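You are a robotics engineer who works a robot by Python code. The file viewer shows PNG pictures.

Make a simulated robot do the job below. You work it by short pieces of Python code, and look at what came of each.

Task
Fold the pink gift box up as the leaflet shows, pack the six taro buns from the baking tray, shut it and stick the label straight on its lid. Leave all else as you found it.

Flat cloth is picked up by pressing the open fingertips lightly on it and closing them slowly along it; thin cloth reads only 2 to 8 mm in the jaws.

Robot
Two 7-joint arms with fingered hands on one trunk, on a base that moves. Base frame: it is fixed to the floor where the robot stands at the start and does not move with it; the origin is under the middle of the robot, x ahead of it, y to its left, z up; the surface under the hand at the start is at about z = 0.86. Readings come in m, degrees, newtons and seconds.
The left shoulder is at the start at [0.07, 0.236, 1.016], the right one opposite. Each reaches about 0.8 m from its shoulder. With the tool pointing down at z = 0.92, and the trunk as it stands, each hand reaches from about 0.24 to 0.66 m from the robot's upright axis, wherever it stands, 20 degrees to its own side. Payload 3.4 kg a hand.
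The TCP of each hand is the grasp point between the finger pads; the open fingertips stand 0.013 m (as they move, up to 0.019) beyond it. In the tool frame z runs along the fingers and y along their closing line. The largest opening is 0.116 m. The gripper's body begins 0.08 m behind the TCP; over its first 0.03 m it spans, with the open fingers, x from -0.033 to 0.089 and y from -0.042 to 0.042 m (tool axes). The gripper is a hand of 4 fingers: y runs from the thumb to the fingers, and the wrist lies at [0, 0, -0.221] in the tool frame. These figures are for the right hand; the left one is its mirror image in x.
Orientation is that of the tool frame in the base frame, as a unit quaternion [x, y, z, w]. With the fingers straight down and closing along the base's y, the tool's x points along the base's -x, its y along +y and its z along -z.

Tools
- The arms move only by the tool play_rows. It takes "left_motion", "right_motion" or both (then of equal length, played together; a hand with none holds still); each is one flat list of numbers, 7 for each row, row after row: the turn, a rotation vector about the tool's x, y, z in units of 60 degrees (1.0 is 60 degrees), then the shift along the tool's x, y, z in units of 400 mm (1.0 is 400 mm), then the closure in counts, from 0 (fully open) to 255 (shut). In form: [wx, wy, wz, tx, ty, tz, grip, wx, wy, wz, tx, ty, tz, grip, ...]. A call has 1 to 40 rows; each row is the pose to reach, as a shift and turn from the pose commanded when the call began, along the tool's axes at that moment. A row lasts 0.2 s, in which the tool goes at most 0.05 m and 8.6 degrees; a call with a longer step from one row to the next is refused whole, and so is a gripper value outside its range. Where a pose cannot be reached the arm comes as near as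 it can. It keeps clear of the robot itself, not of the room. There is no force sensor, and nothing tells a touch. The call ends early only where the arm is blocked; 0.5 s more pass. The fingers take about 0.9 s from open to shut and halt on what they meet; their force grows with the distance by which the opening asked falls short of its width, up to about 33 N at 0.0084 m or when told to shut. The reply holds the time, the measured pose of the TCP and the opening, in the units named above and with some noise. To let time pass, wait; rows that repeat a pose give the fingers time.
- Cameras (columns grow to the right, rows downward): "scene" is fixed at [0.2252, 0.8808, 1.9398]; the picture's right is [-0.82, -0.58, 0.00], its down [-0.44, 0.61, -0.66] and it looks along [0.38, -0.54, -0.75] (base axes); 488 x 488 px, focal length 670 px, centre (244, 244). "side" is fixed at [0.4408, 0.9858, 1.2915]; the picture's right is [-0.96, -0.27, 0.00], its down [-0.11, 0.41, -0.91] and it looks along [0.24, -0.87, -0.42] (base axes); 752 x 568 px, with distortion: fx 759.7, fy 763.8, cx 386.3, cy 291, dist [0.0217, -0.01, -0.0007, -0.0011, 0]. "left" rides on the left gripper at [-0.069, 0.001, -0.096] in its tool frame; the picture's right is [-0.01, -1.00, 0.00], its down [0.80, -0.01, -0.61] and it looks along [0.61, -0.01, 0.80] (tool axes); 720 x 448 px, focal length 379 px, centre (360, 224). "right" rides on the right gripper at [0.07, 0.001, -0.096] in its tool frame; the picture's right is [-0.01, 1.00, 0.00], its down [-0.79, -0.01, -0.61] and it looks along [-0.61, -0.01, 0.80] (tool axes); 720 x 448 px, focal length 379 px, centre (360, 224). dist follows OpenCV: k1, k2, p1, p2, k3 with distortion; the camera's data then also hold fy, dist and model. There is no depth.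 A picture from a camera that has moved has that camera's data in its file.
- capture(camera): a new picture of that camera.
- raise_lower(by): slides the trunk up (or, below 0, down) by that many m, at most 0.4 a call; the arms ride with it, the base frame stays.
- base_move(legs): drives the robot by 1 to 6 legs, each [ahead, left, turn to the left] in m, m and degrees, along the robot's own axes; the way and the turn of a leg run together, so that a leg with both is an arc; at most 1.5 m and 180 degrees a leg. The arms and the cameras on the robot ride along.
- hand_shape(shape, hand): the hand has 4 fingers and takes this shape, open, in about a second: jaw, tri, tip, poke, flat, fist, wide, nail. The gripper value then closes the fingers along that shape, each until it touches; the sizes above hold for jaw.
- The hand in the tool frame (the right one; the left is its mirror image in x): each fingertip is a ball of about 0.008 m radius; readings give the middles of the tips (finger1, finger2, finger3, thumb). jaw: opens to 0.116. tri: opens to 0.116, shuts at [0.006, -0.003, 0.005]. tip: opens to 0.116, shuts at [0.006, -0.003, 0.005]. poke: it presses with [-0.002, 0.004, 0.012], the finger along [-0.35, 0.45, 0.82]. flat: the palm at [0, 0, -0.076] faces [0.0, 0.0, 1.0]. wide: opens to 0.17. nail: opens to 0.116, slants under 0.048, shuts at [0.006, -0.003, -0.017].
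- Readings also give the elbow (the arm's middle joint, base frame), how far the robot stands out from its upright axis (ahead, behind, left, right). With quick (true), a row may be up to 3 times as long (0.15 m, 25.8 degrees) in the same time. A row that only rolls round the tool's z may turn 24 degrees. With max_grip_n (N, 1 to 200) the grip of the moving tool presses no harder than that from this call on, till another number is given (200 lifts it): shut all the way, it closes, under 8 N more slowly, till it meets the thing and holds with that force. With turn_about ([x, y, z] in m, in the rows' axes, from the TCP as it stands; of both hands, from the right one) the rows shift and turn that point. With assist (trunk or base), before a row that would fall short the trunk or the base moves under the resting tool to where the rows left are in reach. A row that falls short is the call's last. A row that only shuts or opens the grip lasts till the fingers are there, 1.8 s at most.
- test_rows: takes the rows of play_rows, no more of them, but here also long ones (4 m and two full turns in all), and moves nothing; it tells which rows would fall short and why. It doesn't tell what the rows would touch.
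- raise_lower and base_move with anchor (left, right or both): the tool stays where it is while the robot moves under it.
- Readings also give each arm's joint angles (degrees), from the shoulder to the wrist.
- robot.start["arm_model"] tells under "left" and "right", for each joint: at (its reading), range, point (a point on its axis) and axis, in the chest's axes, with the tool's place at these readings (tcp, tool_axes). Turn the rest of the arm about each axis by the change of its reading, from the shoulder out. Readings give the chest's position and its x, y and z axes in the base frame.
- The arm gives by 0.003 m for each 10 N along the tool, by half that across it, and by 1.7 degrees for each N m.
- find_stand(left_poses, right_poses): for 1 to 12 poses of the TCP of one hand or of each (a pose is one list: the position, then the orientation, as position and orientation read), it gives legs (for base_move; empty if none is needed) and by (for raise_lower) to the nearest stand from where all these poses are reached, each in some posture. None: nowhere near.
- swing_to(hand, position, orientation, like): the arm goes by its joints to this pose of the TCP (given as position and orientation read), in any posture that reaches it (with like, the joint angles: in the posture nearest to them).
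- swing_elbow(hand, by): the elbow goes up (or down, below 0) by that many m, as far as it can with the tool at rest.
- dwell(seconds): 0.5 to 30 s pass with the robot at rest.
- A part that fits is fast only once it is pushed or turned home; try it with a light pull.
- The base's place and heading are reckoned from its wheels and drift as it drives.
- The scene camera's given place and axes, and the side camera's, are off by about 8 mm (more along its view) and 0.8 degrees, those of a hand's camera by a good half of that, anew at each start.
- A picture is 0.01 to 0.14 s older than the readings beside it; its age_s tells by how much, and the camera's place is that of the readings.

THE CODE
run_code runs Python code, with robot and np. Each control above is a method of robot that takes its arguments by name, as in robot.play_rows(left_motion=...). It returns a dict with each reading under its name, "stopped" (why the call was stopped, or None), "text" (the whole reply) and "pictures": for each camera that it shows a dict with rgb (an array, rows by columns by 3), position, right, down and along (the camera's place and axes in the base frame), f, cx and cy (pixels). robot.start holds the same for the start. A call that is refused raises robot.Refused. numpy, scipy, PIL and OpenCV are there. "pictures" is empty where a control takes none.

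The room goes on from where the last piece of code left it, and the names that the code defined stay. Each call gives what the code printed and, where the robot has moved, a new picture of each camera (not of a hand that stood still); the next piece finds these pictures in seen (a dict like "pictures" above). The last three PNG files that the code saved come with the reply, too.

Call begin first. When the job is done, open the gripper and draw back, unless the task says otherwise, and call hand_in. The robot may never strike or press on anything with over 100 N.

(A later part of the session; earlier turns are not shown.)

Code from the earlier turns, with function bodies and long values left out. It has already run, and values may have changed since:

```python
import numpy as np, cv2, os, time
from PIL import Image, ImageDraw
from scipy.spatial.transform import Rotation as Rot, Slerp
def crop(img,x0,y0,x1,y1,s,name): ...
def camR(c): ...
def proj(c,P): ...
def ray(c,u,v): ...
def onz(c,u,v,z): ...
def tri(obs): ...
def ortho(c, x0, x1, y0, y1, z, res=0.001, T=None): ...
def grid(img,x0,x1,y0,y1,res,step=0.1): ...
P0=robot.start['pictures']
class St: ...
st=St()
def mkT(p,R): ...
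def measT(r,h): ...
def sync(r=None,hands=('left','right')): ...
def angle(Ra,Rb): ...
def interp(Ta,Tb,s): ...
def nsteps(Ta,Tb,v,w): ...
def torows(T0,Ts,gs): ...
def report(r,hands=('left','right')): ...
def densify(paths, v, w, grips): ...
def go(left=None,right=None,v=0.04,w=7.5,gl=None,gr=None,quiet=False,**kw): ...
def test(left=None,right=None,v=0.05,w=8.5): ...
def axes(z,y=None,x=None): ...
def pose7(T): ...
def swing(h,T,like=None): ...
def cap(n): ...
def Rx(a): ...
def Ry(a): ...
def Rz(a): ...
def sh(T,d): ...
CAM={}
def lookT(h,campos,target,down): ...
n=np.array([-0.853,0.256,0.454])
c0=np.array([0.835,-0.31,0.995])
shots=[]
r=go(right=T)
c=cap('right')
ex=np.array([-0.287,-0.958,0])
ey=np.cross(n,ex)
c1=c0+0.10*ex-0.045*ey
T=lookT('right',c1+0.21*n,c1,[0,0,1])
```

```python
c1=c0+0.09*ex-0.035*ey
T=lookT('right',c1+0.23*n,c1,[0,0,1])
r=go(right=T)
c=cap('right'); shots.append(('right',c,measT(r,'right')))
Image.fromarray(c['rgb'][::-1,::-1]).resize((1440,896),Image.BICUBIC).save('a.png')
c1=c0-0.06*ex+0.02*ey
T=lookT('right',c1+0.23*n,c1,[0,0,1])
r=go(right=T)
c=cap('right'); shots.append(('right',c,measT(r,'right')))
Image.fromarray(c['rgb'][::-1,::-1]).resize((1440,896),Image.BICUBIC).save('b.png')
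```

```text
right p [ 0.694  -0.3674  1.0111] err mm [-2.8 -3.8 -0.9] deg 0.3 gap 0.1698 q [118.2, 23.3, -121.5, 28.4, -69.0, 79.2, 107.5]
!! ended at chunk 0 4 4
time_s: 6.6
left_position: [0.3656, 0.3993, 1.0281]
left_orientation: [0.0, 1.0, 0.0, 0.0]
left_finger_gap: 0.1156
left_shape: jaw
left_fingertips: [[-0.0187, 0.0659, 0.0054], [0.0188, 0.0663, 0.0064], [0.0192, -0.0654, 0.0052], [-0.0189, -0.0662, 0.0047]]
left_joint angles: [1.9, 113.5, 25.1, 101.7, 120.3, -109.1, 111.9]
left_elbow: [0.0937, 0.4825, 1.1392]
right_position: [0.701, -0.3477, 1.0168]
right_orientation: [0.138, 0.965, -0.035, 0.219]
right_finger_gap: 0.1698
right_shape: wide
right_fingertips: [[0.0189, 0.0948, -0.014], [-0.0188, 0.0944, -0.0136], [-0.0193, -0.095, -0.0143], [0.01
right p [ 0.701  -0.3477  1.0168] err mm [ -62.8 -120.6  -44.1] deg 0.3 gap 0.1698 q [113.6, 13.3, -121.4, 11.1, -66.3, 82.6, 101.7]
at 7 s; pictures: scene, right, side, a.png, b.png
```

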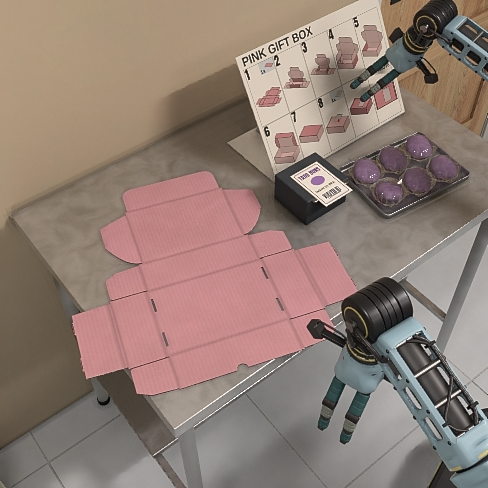

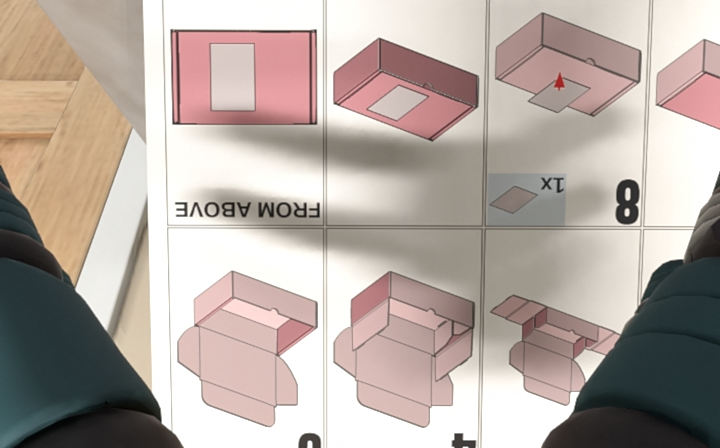

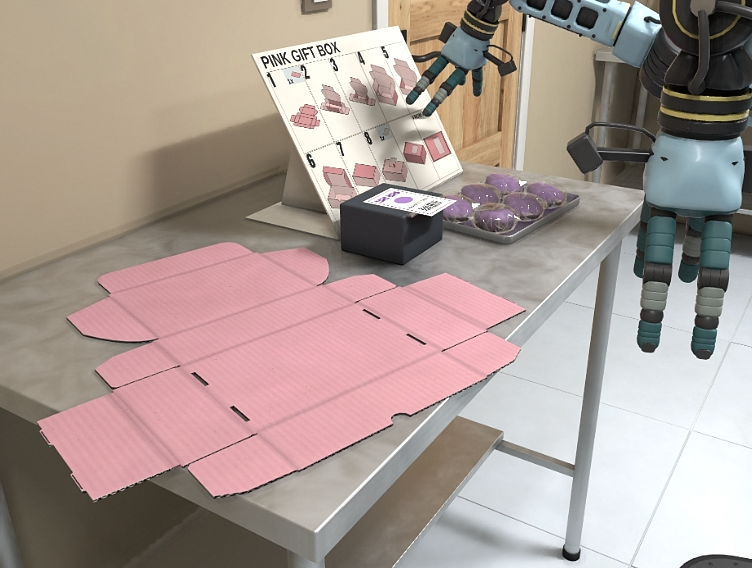

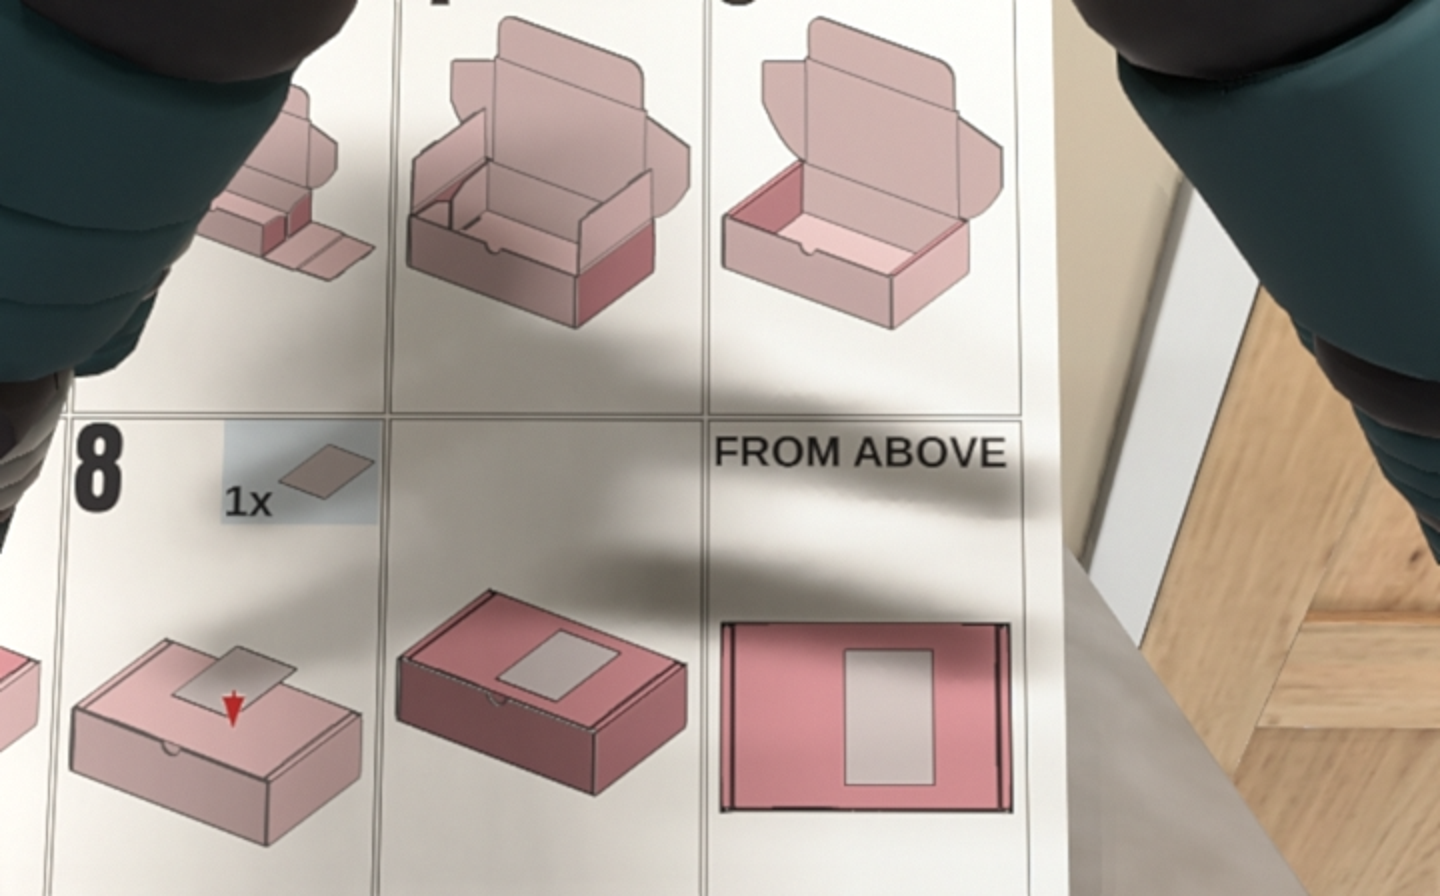

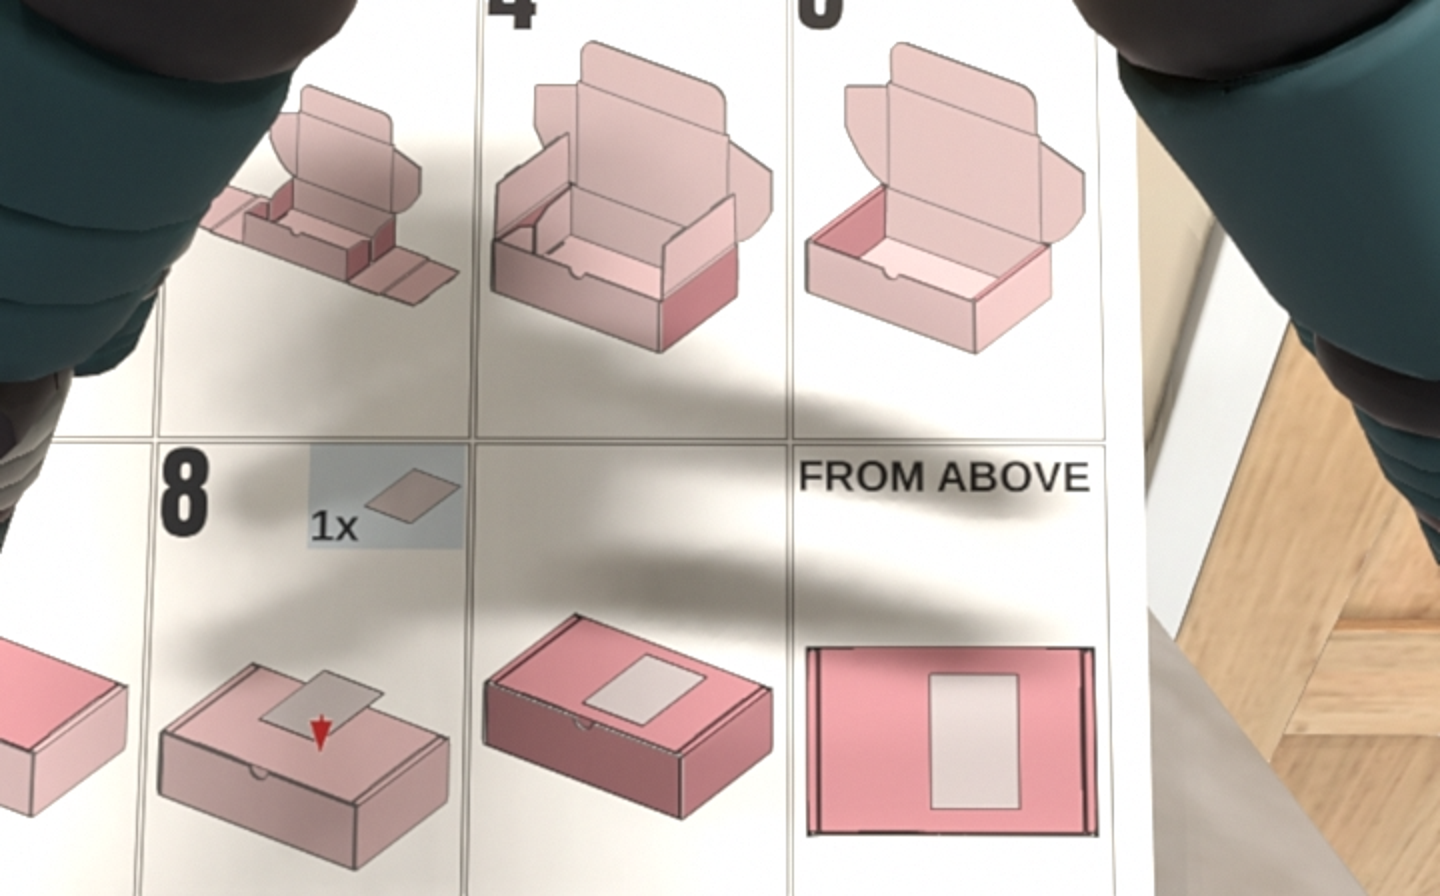

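```python
print(r['text'][-700:]); print(r.keys())
T=lookT('right',np.array([0.42,-0.25,1.15]),[0.6,-0.26,0.87],[0,0,1]); print(np.round(T,3))
r=go(right=T)
c=cap('right'); shots.append(('right',c,measT(r,'right')))
Image.fromarray(c['rgb'][::-1,::-1]).resize((1440,896),Image.BICUBIC).save('a.png')
T=lookT('right',np.array([0.46,-0.0,1.06]),[0.69,-0.05,0.92],[0,0,1]); print(np.round(T,3))
print(test(right=T))
```

```text
698
right_shape: wide
right_fingertips: [[0.0189, 0.0948, -0.014], [-0.0188, 0.0944, -0.0136], [-0.0193, -0.095, -0.0143], [0.0185, -0.0946, -0.0138]]
right_joint angles: [113.6, 13.3, -121.4, 11.1, -66.3, 82.6, 101.7]
right_elbow: [0.3239, -0.2741, 1.1136]
right hand out of reach, approached as far as the arm can: row 1 (row 1: the arm is stretched; short by 0.019 m and 0.0 degrees)
right joints allow a turn about the tool's z of: [70.0, -270.0]
trunk travel left (down, up): [-0.523, 0.417]
robot x, y, heading: [0.0006, -0.0026, 0.1]
stands out: [0.751, 0.263, 0.554, 0.454]
chest position: [0.0035, 0.0004, 1.0165]
chest axes: [[1.0, 0.0, -0.0028], [0.0, 1.0, -0.0009], [0.0028, 0.0009, 1.0]]
dict_keys(['stopped', 'text', 'time_s', 'left_position', 'left_orientation', 'left_finger_gap', 'left_shape', 'left_fingertips', 'left_joint angles', 'left_elbow', 'right_position', 'right_orientation', 'right_finger_gap', 'right_shape', 'right_fingertips', 'right_joint angles', 'right_elbow', 'right hand out of reach, approached as far as the arm can', "right joints allow a turn about the tool's z of", 'trunk travel left (down, up)', 'robot x, y, heading', 'stands out', 'chest position', 'chest axes', 'pictures', 'bad'])
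[[-9.960e-01  4.600e-02 -7.900e-02  4.810e-01]
 [ 4.500e-02  9.990e-01  5.000e-03 -2.540e-01]
 [ 7.900e-02  1.000e-03 -9.970e-01  1.049e+00]
 [ 0.000e+00  0.000e+00  0.000e+00  1.000e+00]]
right p [ 0.4857 -0.2543  1.0483] err mm [ 4.5  0.2 -0.8] deg 0.3 gap 0.1698 q [140.5, 36.0, -123.1, 72.5, -50.6, 106.1, 121.8]
[[-0.908  0.203  0.365  0.557]
 [ 0.187  0.979 -0.079 -0.022]
 [-0.374 -0.003 -0.928  0.997]
 [ 0.     0.     0.     1.   ]]
every row is in reach
right fingertips at the last pose, as now bent (base frame): [[0.555, 0.075, 1.005], [0.59, 0.068, 1.019], [0.552, -0.118, 1.019], [0.517, -0.111, 1.005]]
at 9 s; pictures: scene, right, side, a.png
```

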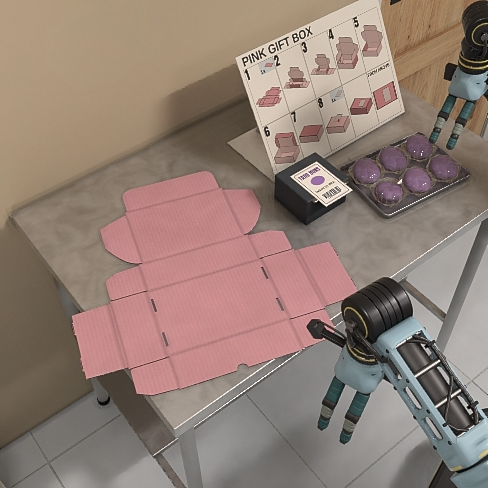

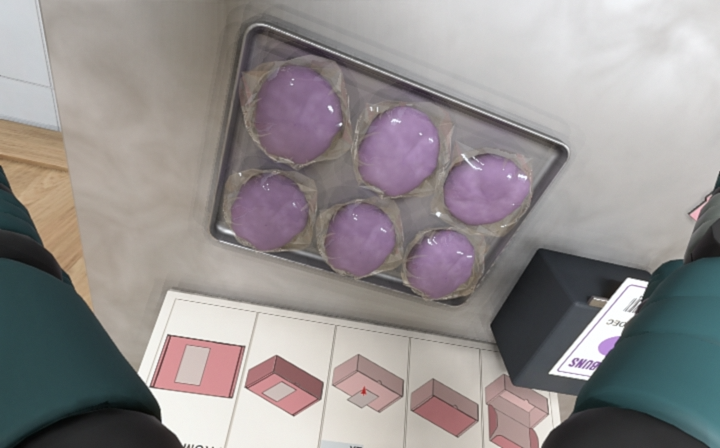

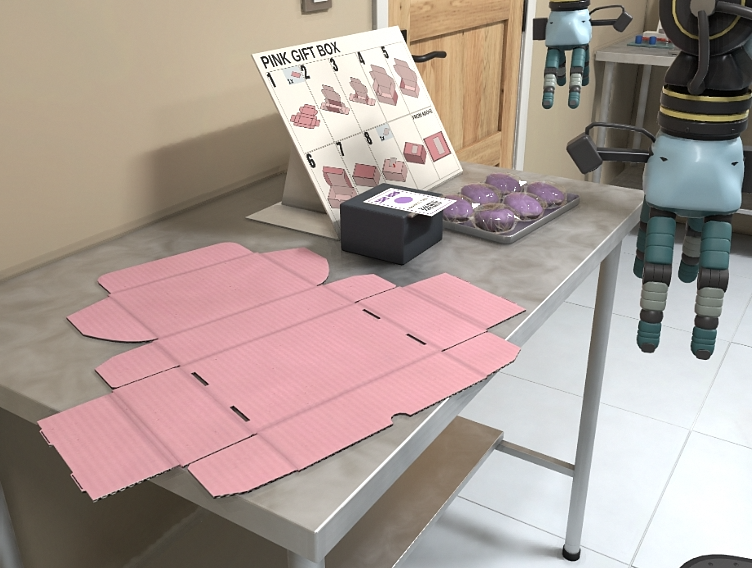

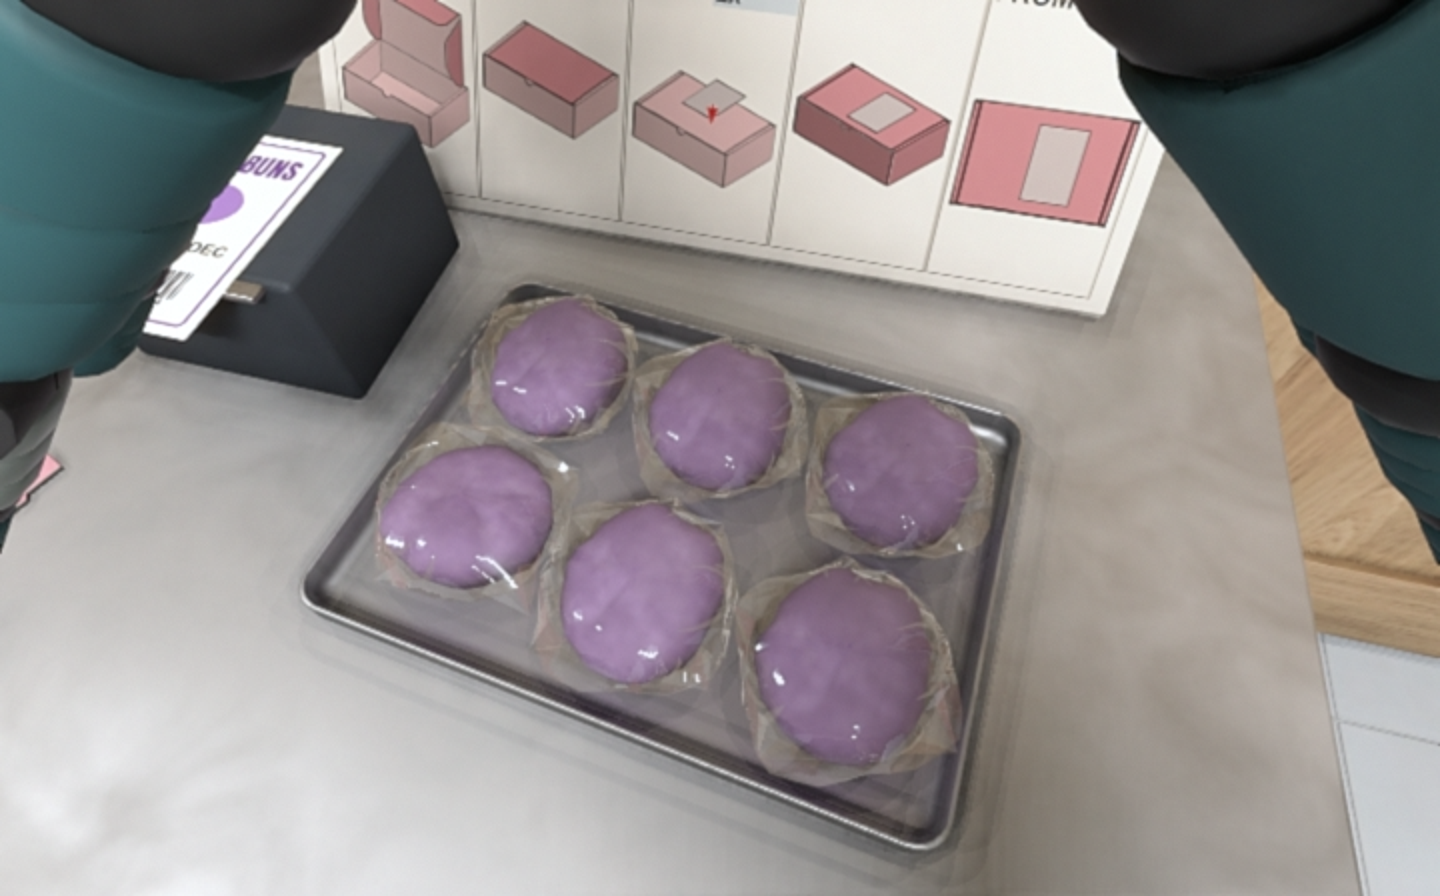

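```python
r=go(right=T)
r=robot.dwell(seconds=0.5); st.last=r; report(r)
c=cap('right'); shots.append(('right',c,measT(r,'right')))
Image.fromarray(c['rgb'][::-1,::-1]).resize((1440,896),Image.BICUBIC).save('a.png')
cl=P0['left']
grid(ortho(cl,-0.7,0.8,-0.6,1.2,0.0,0.002),-0.7,0.8,-0.6,1.2,0.002,0.2).save('b.png')
grid(ortho(P0['scene'],-0.2,1.4,-0.6,1.2,0.0,0.002),-0.2,1.4,-0.6,1.2,0.002,0.2).save('c.png')
```

```text
right p [ 0.5574 -0.0209  0.9962] err mm [ 0.   1.4 -0.9] deg 0.5 gap 0.1698 q [135.6, 5.1, -120.6, 72.2, -59.8, 76.5, 156.8]
left p [0.3657 0.4008 1.0282] err mm [-1.1 -0.4 -0.1] deg 0.1 gap 0.1156 q [1.6, 113.9, 25.3, 101.5, 120.5, -109.1, 111.8]
right p [ 0.5574 -0.021   0.9963] err mm [ 0.   1.3 -0.8] deg 0.5 gap 0.1698 q [135.6, 5.1, -120.6, 72.2, -59.8, 76.5, 156.8]
at 12 s; pictures: scene, right, side, a.png, b.png, c.png
```

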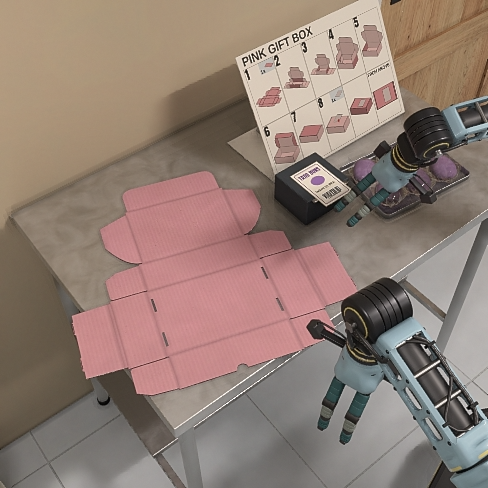

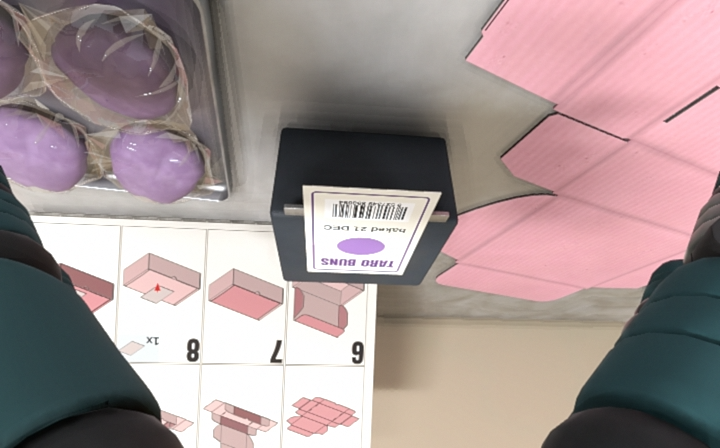

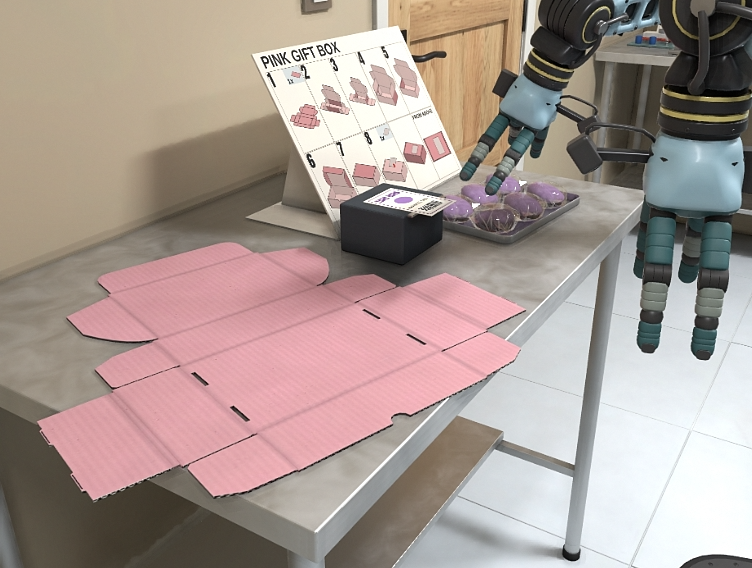

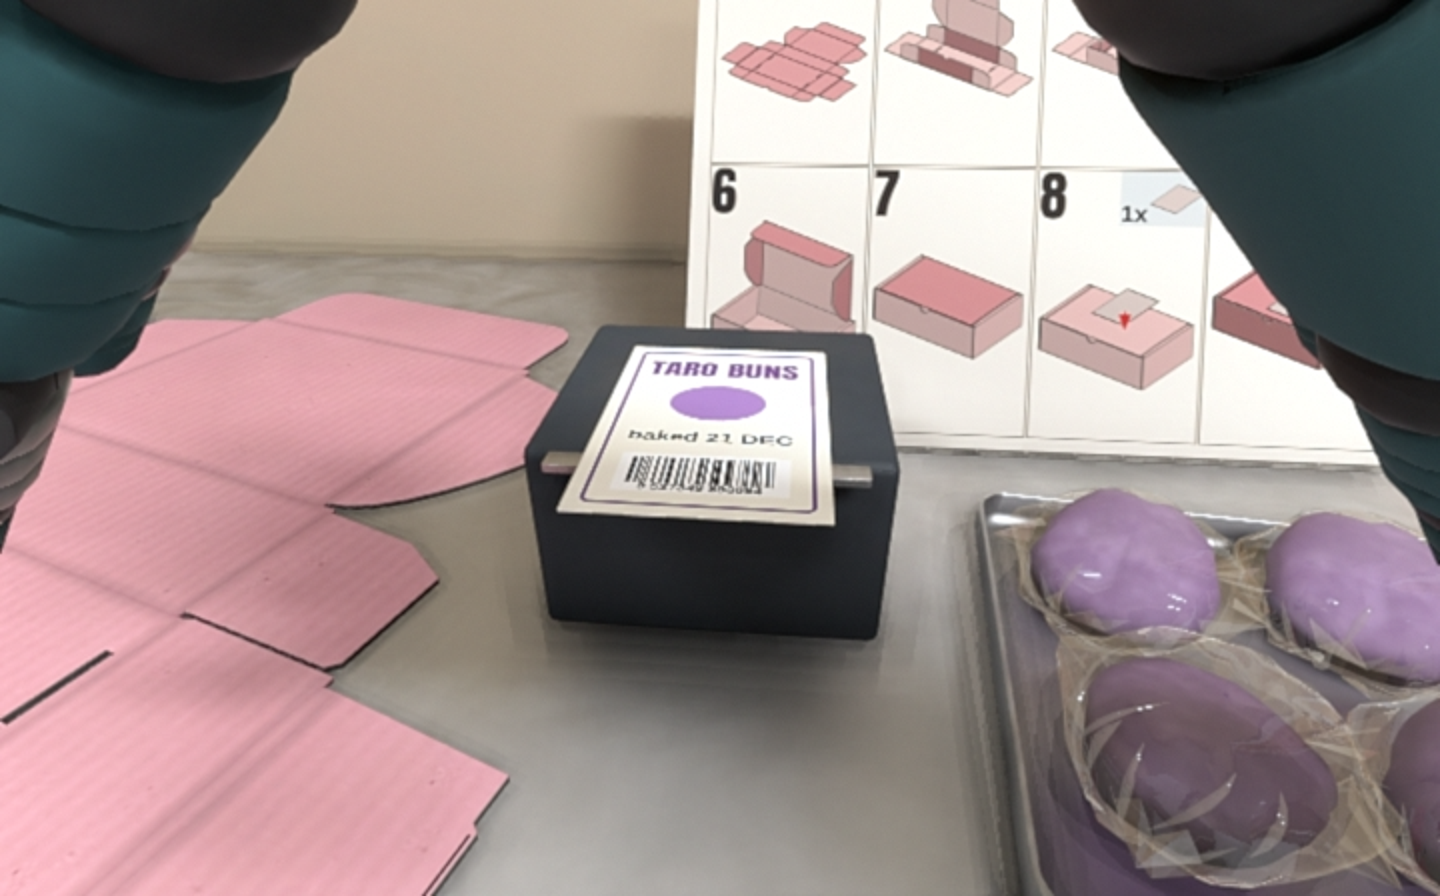

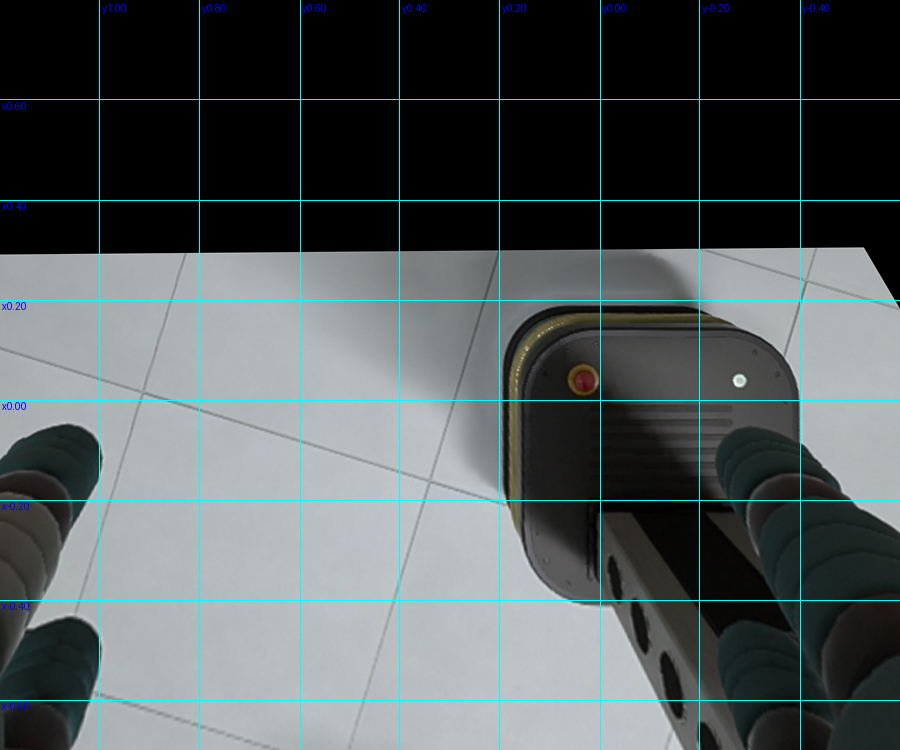

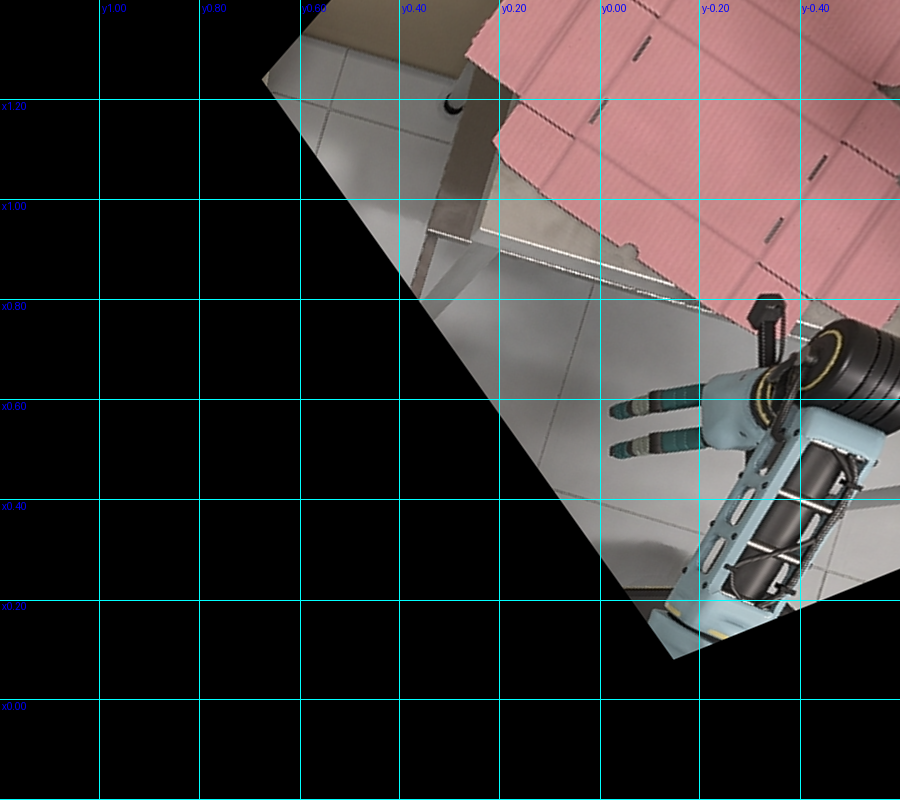

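```python
lib3=r'''
from scipy.optimize import least_squares
AM=robot.start['arm_model']
def chestT(r=None):
    r=r or st.last; A=np.array(r['chest axes'],float).T; u,s,vt=np.linalg.svd(A); return mkT(r['chest position'],u@vt)
def _rod(a,t):
    K=np.array([[0,-a[2],a[1]],[a[2],0,-a[0]],[-a[1],a[0],0]]); return np.eye(3)+np.sin(t)*K+(1-np.cos(t))*K@K
_M={}
for h in ('left','right'):
    m=AM[h]; A=np.array(m['tool_axes'],float).T; u,s,vt=np.linalg.svd(A)
    _M[h]=(np.array(m['at']),np.array(m['point']),np.array([np.array(a)/np.linalg.norm(a) for a in m['axis']]),mkT(m['tcp'],u@vt),np.array(m['range']))
def fk(h,q,C=None,full=False):
    at,pt,ax,T0,rg=_M[h]; T=np.eye(4) if C is None else C.copy(); P=[];A=[]
    for i in range(7):
        P.append(T[:3,:3]@pt[i]+T[:3,3]); A.append(T[:3,:3]@ax[i])
        R=_rod(ax[i],np.radians(q[i]-at[i])); T=T@mkT(pt[i]-R@pt[i],R)
    T=T@T0
    return (T,np.array(P),np.array(A)) if full else T
def ik(h,Tg,q0,C,iters=60,mid=0.0):
    rg=_M[h][4]; q=np.array(q0,float); lo,hi=rg[:,0]+1,rg[:,1]-1
    for it in range(iters):
        T,P,A=fk(h,q,C,True)
        e=np.r_[Tg[:3,3]-T[:3,3],0.25*Rot.from_matrix(Tg[:3,:3]@T[:3,:3].T).as_rotvec()]
        if np.linalg.norm(e)<2e-4 and (mid==0 or it>15): break
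        J=np.vstack([np.cross(A,T[:3,3]-P).T,0.25*A.T]); w=np.ones(7)
        for k in range(3):
            Jw=J*w; Jp=Jw.T@np.linalg.inv(Jw@Jw.T+1e-4*np.eye(6)); dq=Jp@e
            if mid:
                x=(q-(lo+hi)/2)/((hi-lo)/2); dq=dq+w*((np.eye(7)-Jp@Jw)@(-mid*x**5))
            dq=np.degrees(dq); out=((q<=lo)&(dq<0))|((q>=hi)&(dq>0))
            if not out.any(): break
            w[out]=0
        m=np.abs(dq).max()
        if m>20: dq*=20/m
        q=np.clip(q+dq,lo,hi)
    T=fk(h,q,C); e=np.r_[Tg[:3,3]-T[:3,3],0.25*Rot.from_matrix(Tg[:3,:3]@T[:3,:3].T).as_rotvec()]
    return q,float(np.linalg.norm(e))
def margin(h,q):
    rg=_M[h][4]; return float(np.minimum(q-rg[:,0],rg[:,1]-q).min())
def iksols(h,Tg,C,n=25,seed=0):
    rng=np.random.default_rng(seed); rg=_M[h][4]; out=[]
    for i in range(n):
        q,e=ik(h,Tg,rng.uniform(rg[:,0]*0.8,rg[:,1]*0.8),C,mid=0.3)
        if e<1e-3 and not any(np.abs(q-o).max()<20 for o in out): out.append(q)
    return sorted(out,key=lambda q:-margin(h,q))
def follow(h,Ts,q0,C):
    q=np.array(q0,float); Q=[];E=[]
    for T in Ts:
        q,e=ik(h,T,q,C,iters=25,mid=0.1); Q.append(q);E.append(e)
    return np.array(Q),np.array(E)
'''
open('lib3.py','w').write(lib3); exec(lib3)
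for h in ('left','right'):
    T,P,A=fk(h,st.last[h+'_joint angles'],chestT(),True); print(h,np.round(T[:3,3],4),st.last[h+'_position'],np.round(P,3))
C=mkT([0,0,1.25],np.eye(3))
for h,s in (('left',1),('right',-1)):
    for nm,R in (('down, y+',axes([0,0,-1],y=[0,1,0])),('down y-',axes([0,0,-1],y=[0,-1,0])),('down y fwd',axes([0,0,-1],y=[1,0,0])),('down y back',axes([0,0,-1],y=[-1,0,0]))):
        for q in iksols(h,mkT([0.42,0.15*s,0.95],R),C,12)[:3]:
            print(h,nm,np.round(q),round(margin(h,q)),np.round(fk(h,q,C,True)[1][3],2))
```

```text
left [0.3638 0.3983 1.0302] [0.3657, 0.4008, 1.0282] [[0.07  0.168 1.016]
 [0.07  0.235 1.016]
 [0.069 0.31  1.049]
 [0.093 0.48  1.139]
 [0.183 0.471 1.184]
 [0.364 0.398 1.252]
 [0.364 0.398 1.197]]
right [ 0.5556 -0.0232  0.9979] [0.5574, -0.021, 0.9963] [[ 0.07  -0.17   1.016]
 [ 0.07  -0.237  1.016]
 [ 0.127 -0.244  1.074]
 [ 0.273 -0.237  1.202]
 [ 0.348 -0.17   1.217]
 [ 0.474 -0.007  1.203]
 [ 0.494 -0.011  1.152]]
left down, y+ [  98.   43. -114.  112.  -91.   71.  -23.] 32 [0.28 0.4  1.27]
left down, y+ [  72.   47.  -84.  112. -104.   88.  -25.] 27 [0.27 0.41 1.19]
left down, y+ [-64. 146.  45. 112. 102. -56. 156.] 1 [0.29 0.37 1.34]
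left down y- [ 58.  44. -68. 112.  69. -97. -28.] 18 [0.26 0.41 1.15]
left down y- [  56.   43.  -65.  112. -113.   98.  152.] 17 [0.25 0.4  1.14]
left down y- [-64. 146.  45. 112. -78.  56. 156.] 1 [0.29 0.37 1.34]
left down y fwd [  98.   44. -113.  112.  -91.   71. -113.] 32 [0.28 0.4  1.27]
left down y fwd [  95.   44. -110.  112.   87.  -73.   67.] 32 [0.28 0.41 1.26]
left down y fwd [  73.   47.  -85.  112. -103.   87. -115.] 28 [0.27 0.41 1.19]
left down y back [  76.   47.  -88.  112.   78.  -86. -114.] 29 [0.27 0.41 1.2 ]
left down y back [  64.   45.  -75.  112. -108.   93.   64.] 22 [0.26 0.41 1.16]
left down y back [-64. 146.  45. 112. -78.  56.  66.] 1 [0.29 0.37 1.34]
right down, y+ [ 58.  44. -69. 112.  69. -97. -27.] 18 [ 0.26 -0.41  1.15]
right down, y+ [  56.   43.  -66.  112. -113.   98.  152.] 17 [ 0.26 -0.4   1.14]
right down, y+ [-65. 146.  46. 112. -79.  57. 156.] 1 [ 0.29 -0.37  1.33]
right down y- [  99.   43. -114.  112.  -91.   71.  -22.] 32 [ 0.29 -0.4   1.27]
right down y- [  72.   46.  -84.  112. -104.   88.  -24.] 27 [ 0.27 -0.41  1.19]
right down y- [-65. 146.  46. 112. 101. -57. 156.] 1 [ 0.29 -0.37  1.33]
right down y fwd [  98.   43. -113.  112.  -91.   71. -112.] 32 [ 0.29 -0.41  1.27]
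right down y fwd [  95.   44. -110.  112.   87.  -73.   68.] 32 [ 0.28 -0.41  1.26]
right down y fwd [  74.   46.  -86.  112. -103.   87. -114.] 28 [ 0.27 -0.41  1.19]
right down y back [  76.   46.  -89.  112.   78.  -86. -114.] 29 [ 0.27 -0.42  1.2 ]
right down y back [  64.   45.  -75.  112. -108.   93.   64.] 22 [ 0.26 -0.41  1.16]
right down y back [-65. 146.  46. 112. -79.  57.  66.] 1 [ 0.29 -0.37  1.33]
at 12 s; pictures: none, as the robot has not moved
```

```python
r=robot.raise_lower(by=0.22); st.last=r; sync(); print(r['chest position'])
Tr=mkT([0.40,-0.20,1.15],axes([0,0,-1],y=[0,1,0])); Tl=mkT([0.40,0.22,1.15],axes([0,0,-1],y=[0,-1,0]))
C=chestT()
for h,T in (('right',Tr),('left',Tl)):
    q,e=ik(h,T,[95,44,-110,100,70,-90,-27],C,mid=0.3); print(h,np.round(q),e)
    r=swing(h,T,like=q)
r=robot.hand_shape(shape='wide',hand='left'); st.last=r
print(r['stands out'],r['chest position'])
```

```text
[0.003, 0.0027, 1.2364]
right [116.  56. -94. 115. 111. -99. -29.] 5.9151853129936165e-05
right p [ 0.4006 -0.1999  1.15  ] err mm [0.6 0.1 0. ] deg 0.2 gap 0.1698 q [113.2, 56.4, -90.9, 115.9, 109.6, -100.7, -28.8]
left [ 116.   59.  -94.  116.  110. -100.  -32.] 6.17721081740271e-05
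left p [0.4013 0.2193 1.1497] err mm [ 1.3 -0.7 -0.3] deg 0.1 gap 0.1156 q [114.9, 59.4, -92.6, 116.0, 109.8, -101.2, -31.8]
[0.45, 0.263, 0.522, 0.511] [0.003, 0.0003, 1.2365]
at 24 s; pictures: scene, right, left, side
```

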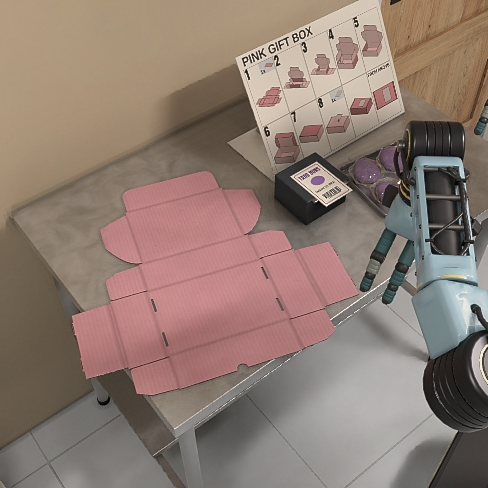

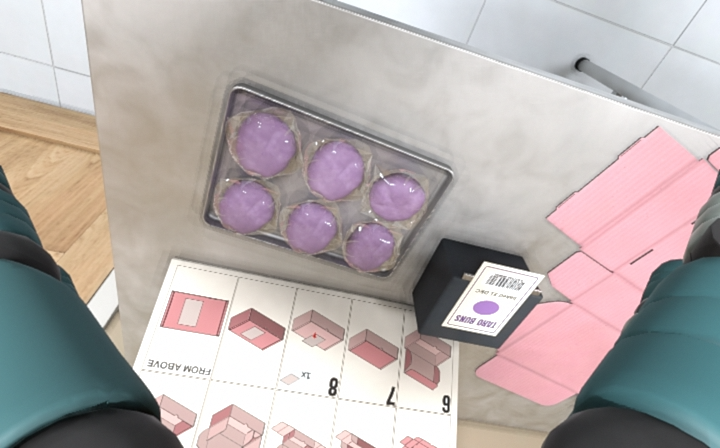

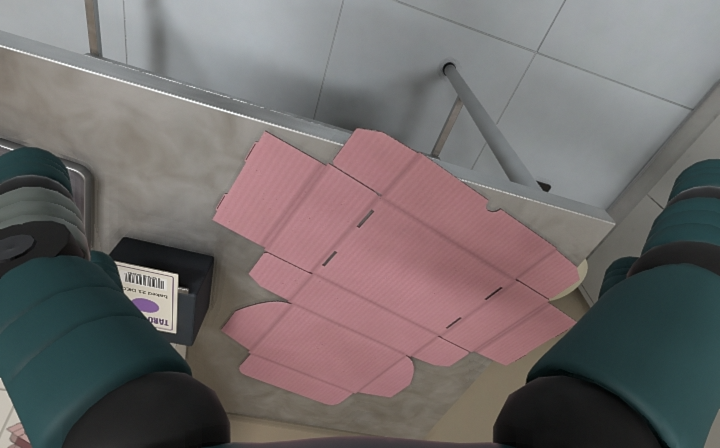

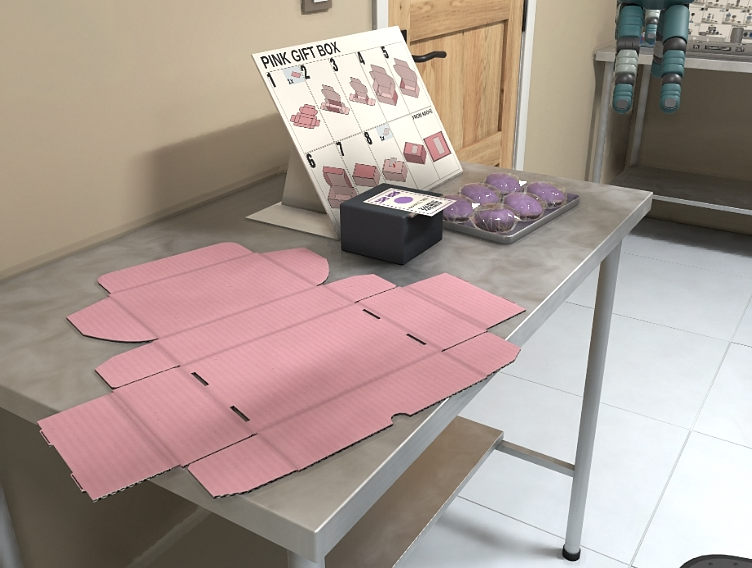

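```python
shots.append(('left',cap('left'),measT(st.last,'left'))); shots.append(('right',cap('right'),measT(st.last,'right')))
T=mkT([0.36,0.30,1.15],Rz(75)@axes([0,0,-1],y=[0,-1,0]))
print(test(left=T))
r=go(left=T)
c=cap('left'); Image.fromarray(c['rgb'][::-1,::-1]).save('a.png')
grid(ortho(c,-0.7,1.5,0,2.2,0.0,0.003),-0.7,1.5,0,2.2,0.003,0.2).save('b.png')
r=go(left=Tl)
```

```text
every row is in reach
left fingertips at the last pose, as now bent (base frame): [[0.443, 0.258, 1.161], [0.453, 0.295, 1.161], [0.277, 0.342, 1.161], [0.264, 0.306, 1.163]]
left p [0.3601 0.3    1.1487] err mm [ 0.1  0.  -1.3] deg 0.4 gap 0.1683 q [118.9, 78.2, -94.1, 124.0, 108.8, -106.1, 33.2]
left p [0.3996 0.2185 1.15  ] err mm [-0.4 -1.5  0. ] deg 0.4 gap 0.1683 q [114.6, 59.6, -92.7, 116.1, 109.7, -100.9, -31.7]
at 29 s; pictures: scene, side, a.png, b.png
```

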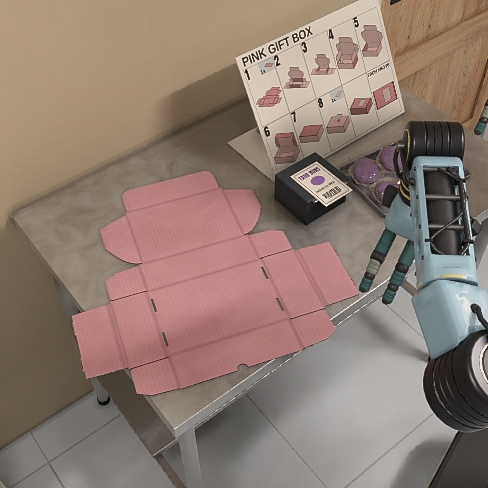

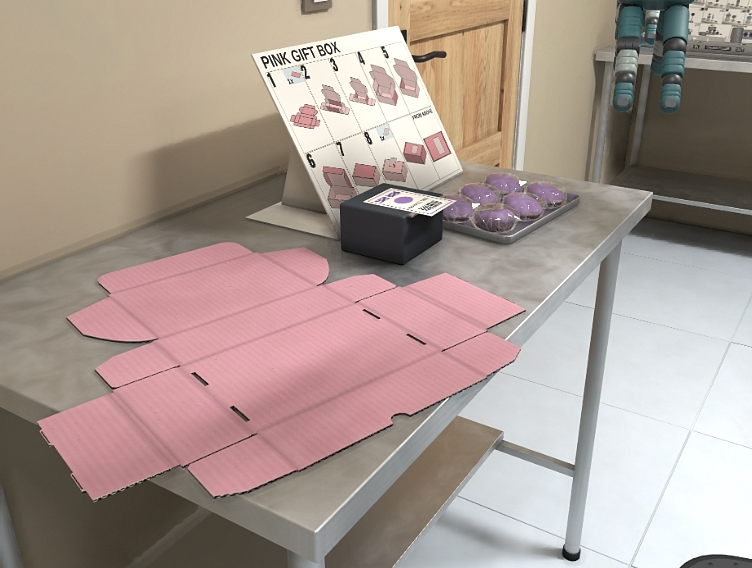

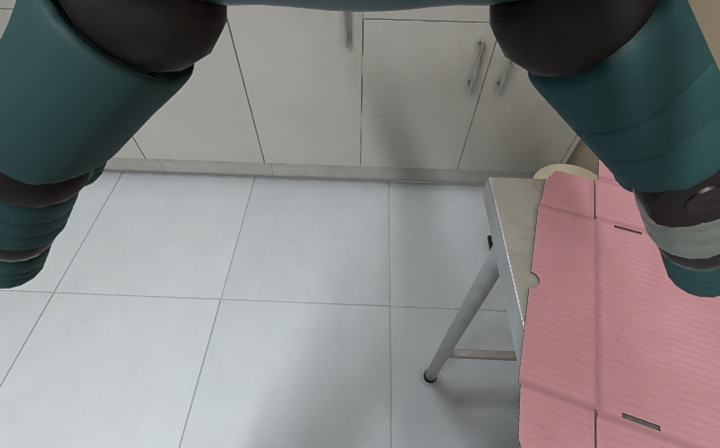

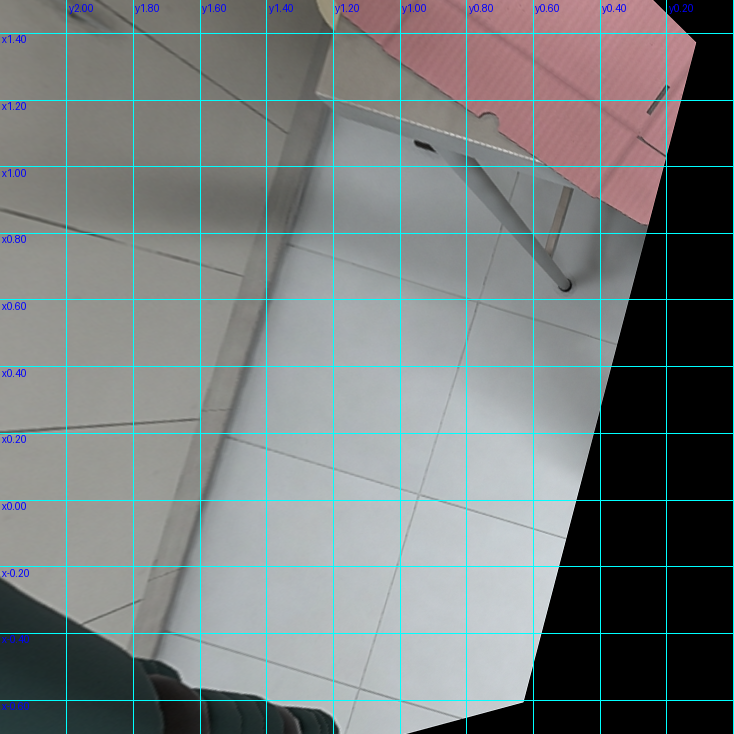

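```python
r=robot.base_move(legs=[[0.19,0.45,0],[0,0,-16]]); st.last=r; sync(); print(r['text'])
```

```text
time_s: 32.6
left_position: [0.6471, 0.557, 1.1508]
left_orientation: [0.99, -0.143, -0.001, 0.0]
left_finger_gap: 0.1683
left_shape: wide
left_fingertips: [[-0.0195, 0.0931, -0.0132], [0.019, 0.0927, -0.0126], [0.0194, -0.0932, -0.0126], [-0.0188, -0.0934, -0.0131]]
left_joint angles: [114.6, 59.5, -92.7, 116.2, 109.6, -100.9, -31.6]
left_elbow: [0.5377, 0.8353, 1.3022]
right_position: [0.5267, 0.1536, 1.1503]
right_orientation: [0.145, 0.989, 0.001, -0.001]
right_finger_gap: 0.1698
right_shape: wide
right_fingertips: [[0.0189, 0.0948, -0.014], [-0.0188, 0.0944, -0.0136], [-0.0193, -0.095, -0.0143], [0.0185, -0.0946, -0.0138]]
right_joint angles: [112.2, 56.5, -89.9, 115.9, 109.5, -101.1, -28.6]
right_elbow: [0.2942, -0.0354, 1.3052]
trunk travel left (down, up): [-0.745, 0.195]
robot x, y, heading: [0.2016, 0.4594, -16.5]
stands out: [0.45, 0.263, 0.523, 0.51]
chest position: [0.2029, 0.4597, 1.2377]
chest axes: [[0.9583, -0.2858, -0.0025], [0.2858, 0.9583, -0.0008], [0.0027, 0.0, 1.0]]
at 33 s; pictures: scene, right, left, side
```

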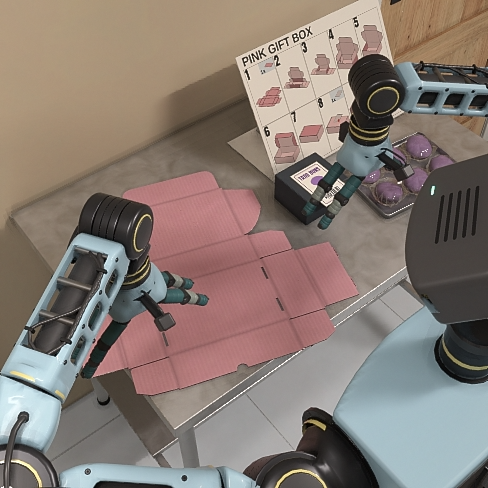

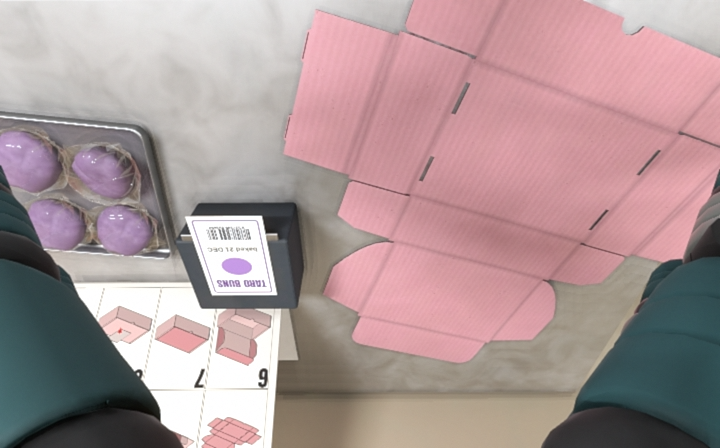

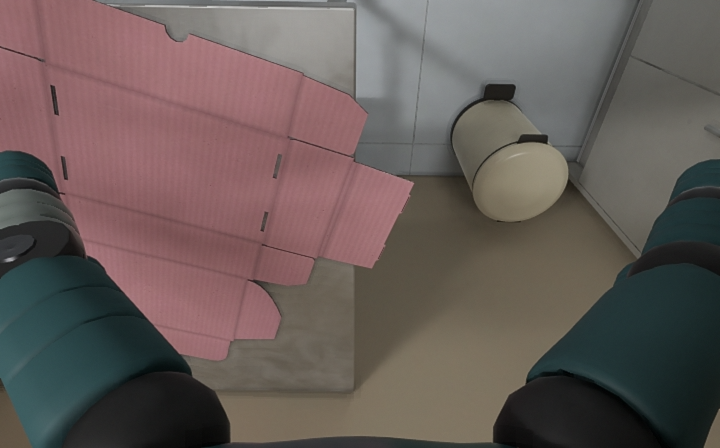

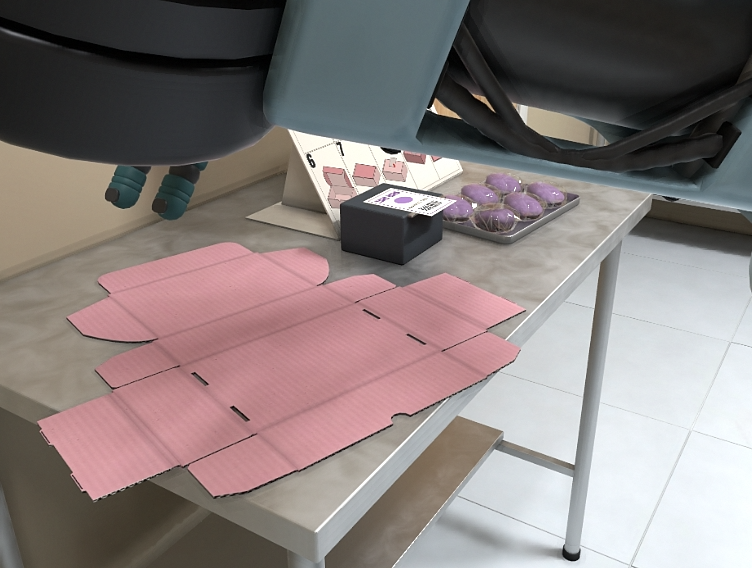

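```python
cal=[]
def shot(h,store=None):
    r=robot.dwell(seconds=0.5); st.last=r
    c=cap(h); c=dict(c); c['name']=h
    if h in ('left','right'): c['T']=mkT(c['position'],camR(c))@np.linalg.inv(CAM[h])
    if store is not None: store.append(c)
    return c
shot('left',cal); shot('right',cal)
print(np.round(cal[0]['T']-measT(st.last,'left'),4))
RB=mkT([0.2016,0.4594,0],Rz(-16.5))   # robot frame
def inR(p,R): return RB@mkT(p,R)
def downR(h,yaw=0,tilt=0,roll=0):
    # camera looks ahead at yaw 0; tilt>0: fingers swing ahead
    R=axes([0,0,-1],y=[0,1 if h=='right' else -1,0])
    return Rz(yaw)@Ry(-tilt)@Rx(roll)@R
plan={'right':[([0.42,-0.05,1.12],0,-5),([0.50,-0.02,1.05],-20,-25),([0.55,-0.25,1.08],80,-5),([0.62,-0.05,1.05],10,-25),([0.45,-0.22,1.02],45,0)],
      'left':[([0.42,0.05,1.12],0,-5),([0.50,0.08,1.05],20,-25),([0.55,0.28,1.08],-80,-5),([0.62,0.05,1.05],-20,-25),([0.42,0.22,1.02],-45,0)]}
for h in plan:
    Ts=[inR(p,downR(h,y,t)) for p,y,t in plan[h]]
    print(h,test(**{h:Ts[:3]})[:300])
    Q,E=follow(h,Ts,st.last[h+'_joint angles'],chestT()); print(np.round(Q),np.round(E,3))
```

```text
[[-0.0002 -0.0005 -0.0043 -0.0033]
 [-0.0005  0.0002 -0.0038  0.0004]
 [-0.0031  0.0048  0.     -0.0009]
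 [ 0.      0.      0.      0.    ]]
right every row is in reach
right fingertips at the last pose, as now bent (base frame): [[0.564, 0.09, 1.095], [0.581, 0.124, 1.092], [0.751, 0.039, 1.092], [0.734, 0.005, 1.095]]
[[ 108.   25.  -93.   96.  112.  -94.  -19.]
 [  93.    5.  -93.   47.  116. -101.  -26.]
 [ 101.   39.  -96.   76.   94.  -97. -134.]
 [  95.   -6.  -93.   23.  103. -111.  -71.]
 [  93.   55.  -93.  109.   91.  -89.  -81.]] [0.    0.    0.    0.086 0.   ]
left every row is in reach
left fingertips at the last pose, as now bent (base frame): [[0.717, 0.598, 1.094], [0.713, 0.561, 1.09], [0.898, 0.54, 1.091], [0.903, 0.577, 1.094]]
[[ 109.   26.  -94.   97.  112.  -94.  -19.]
 [  94.   17.  -95.   57.  117. -101.  -28.]
 [ 101.   43.  -96.   76.   94.  -97. -138.]
 [  95.   -6.  -94.   24.  101. -111.  -80.]
 [  93.   60.  -93.  117.   91.  -89.  -78.]] [0.    0.    0.    0.086 0.   ]
at 34 s; pictures: scene, side
```

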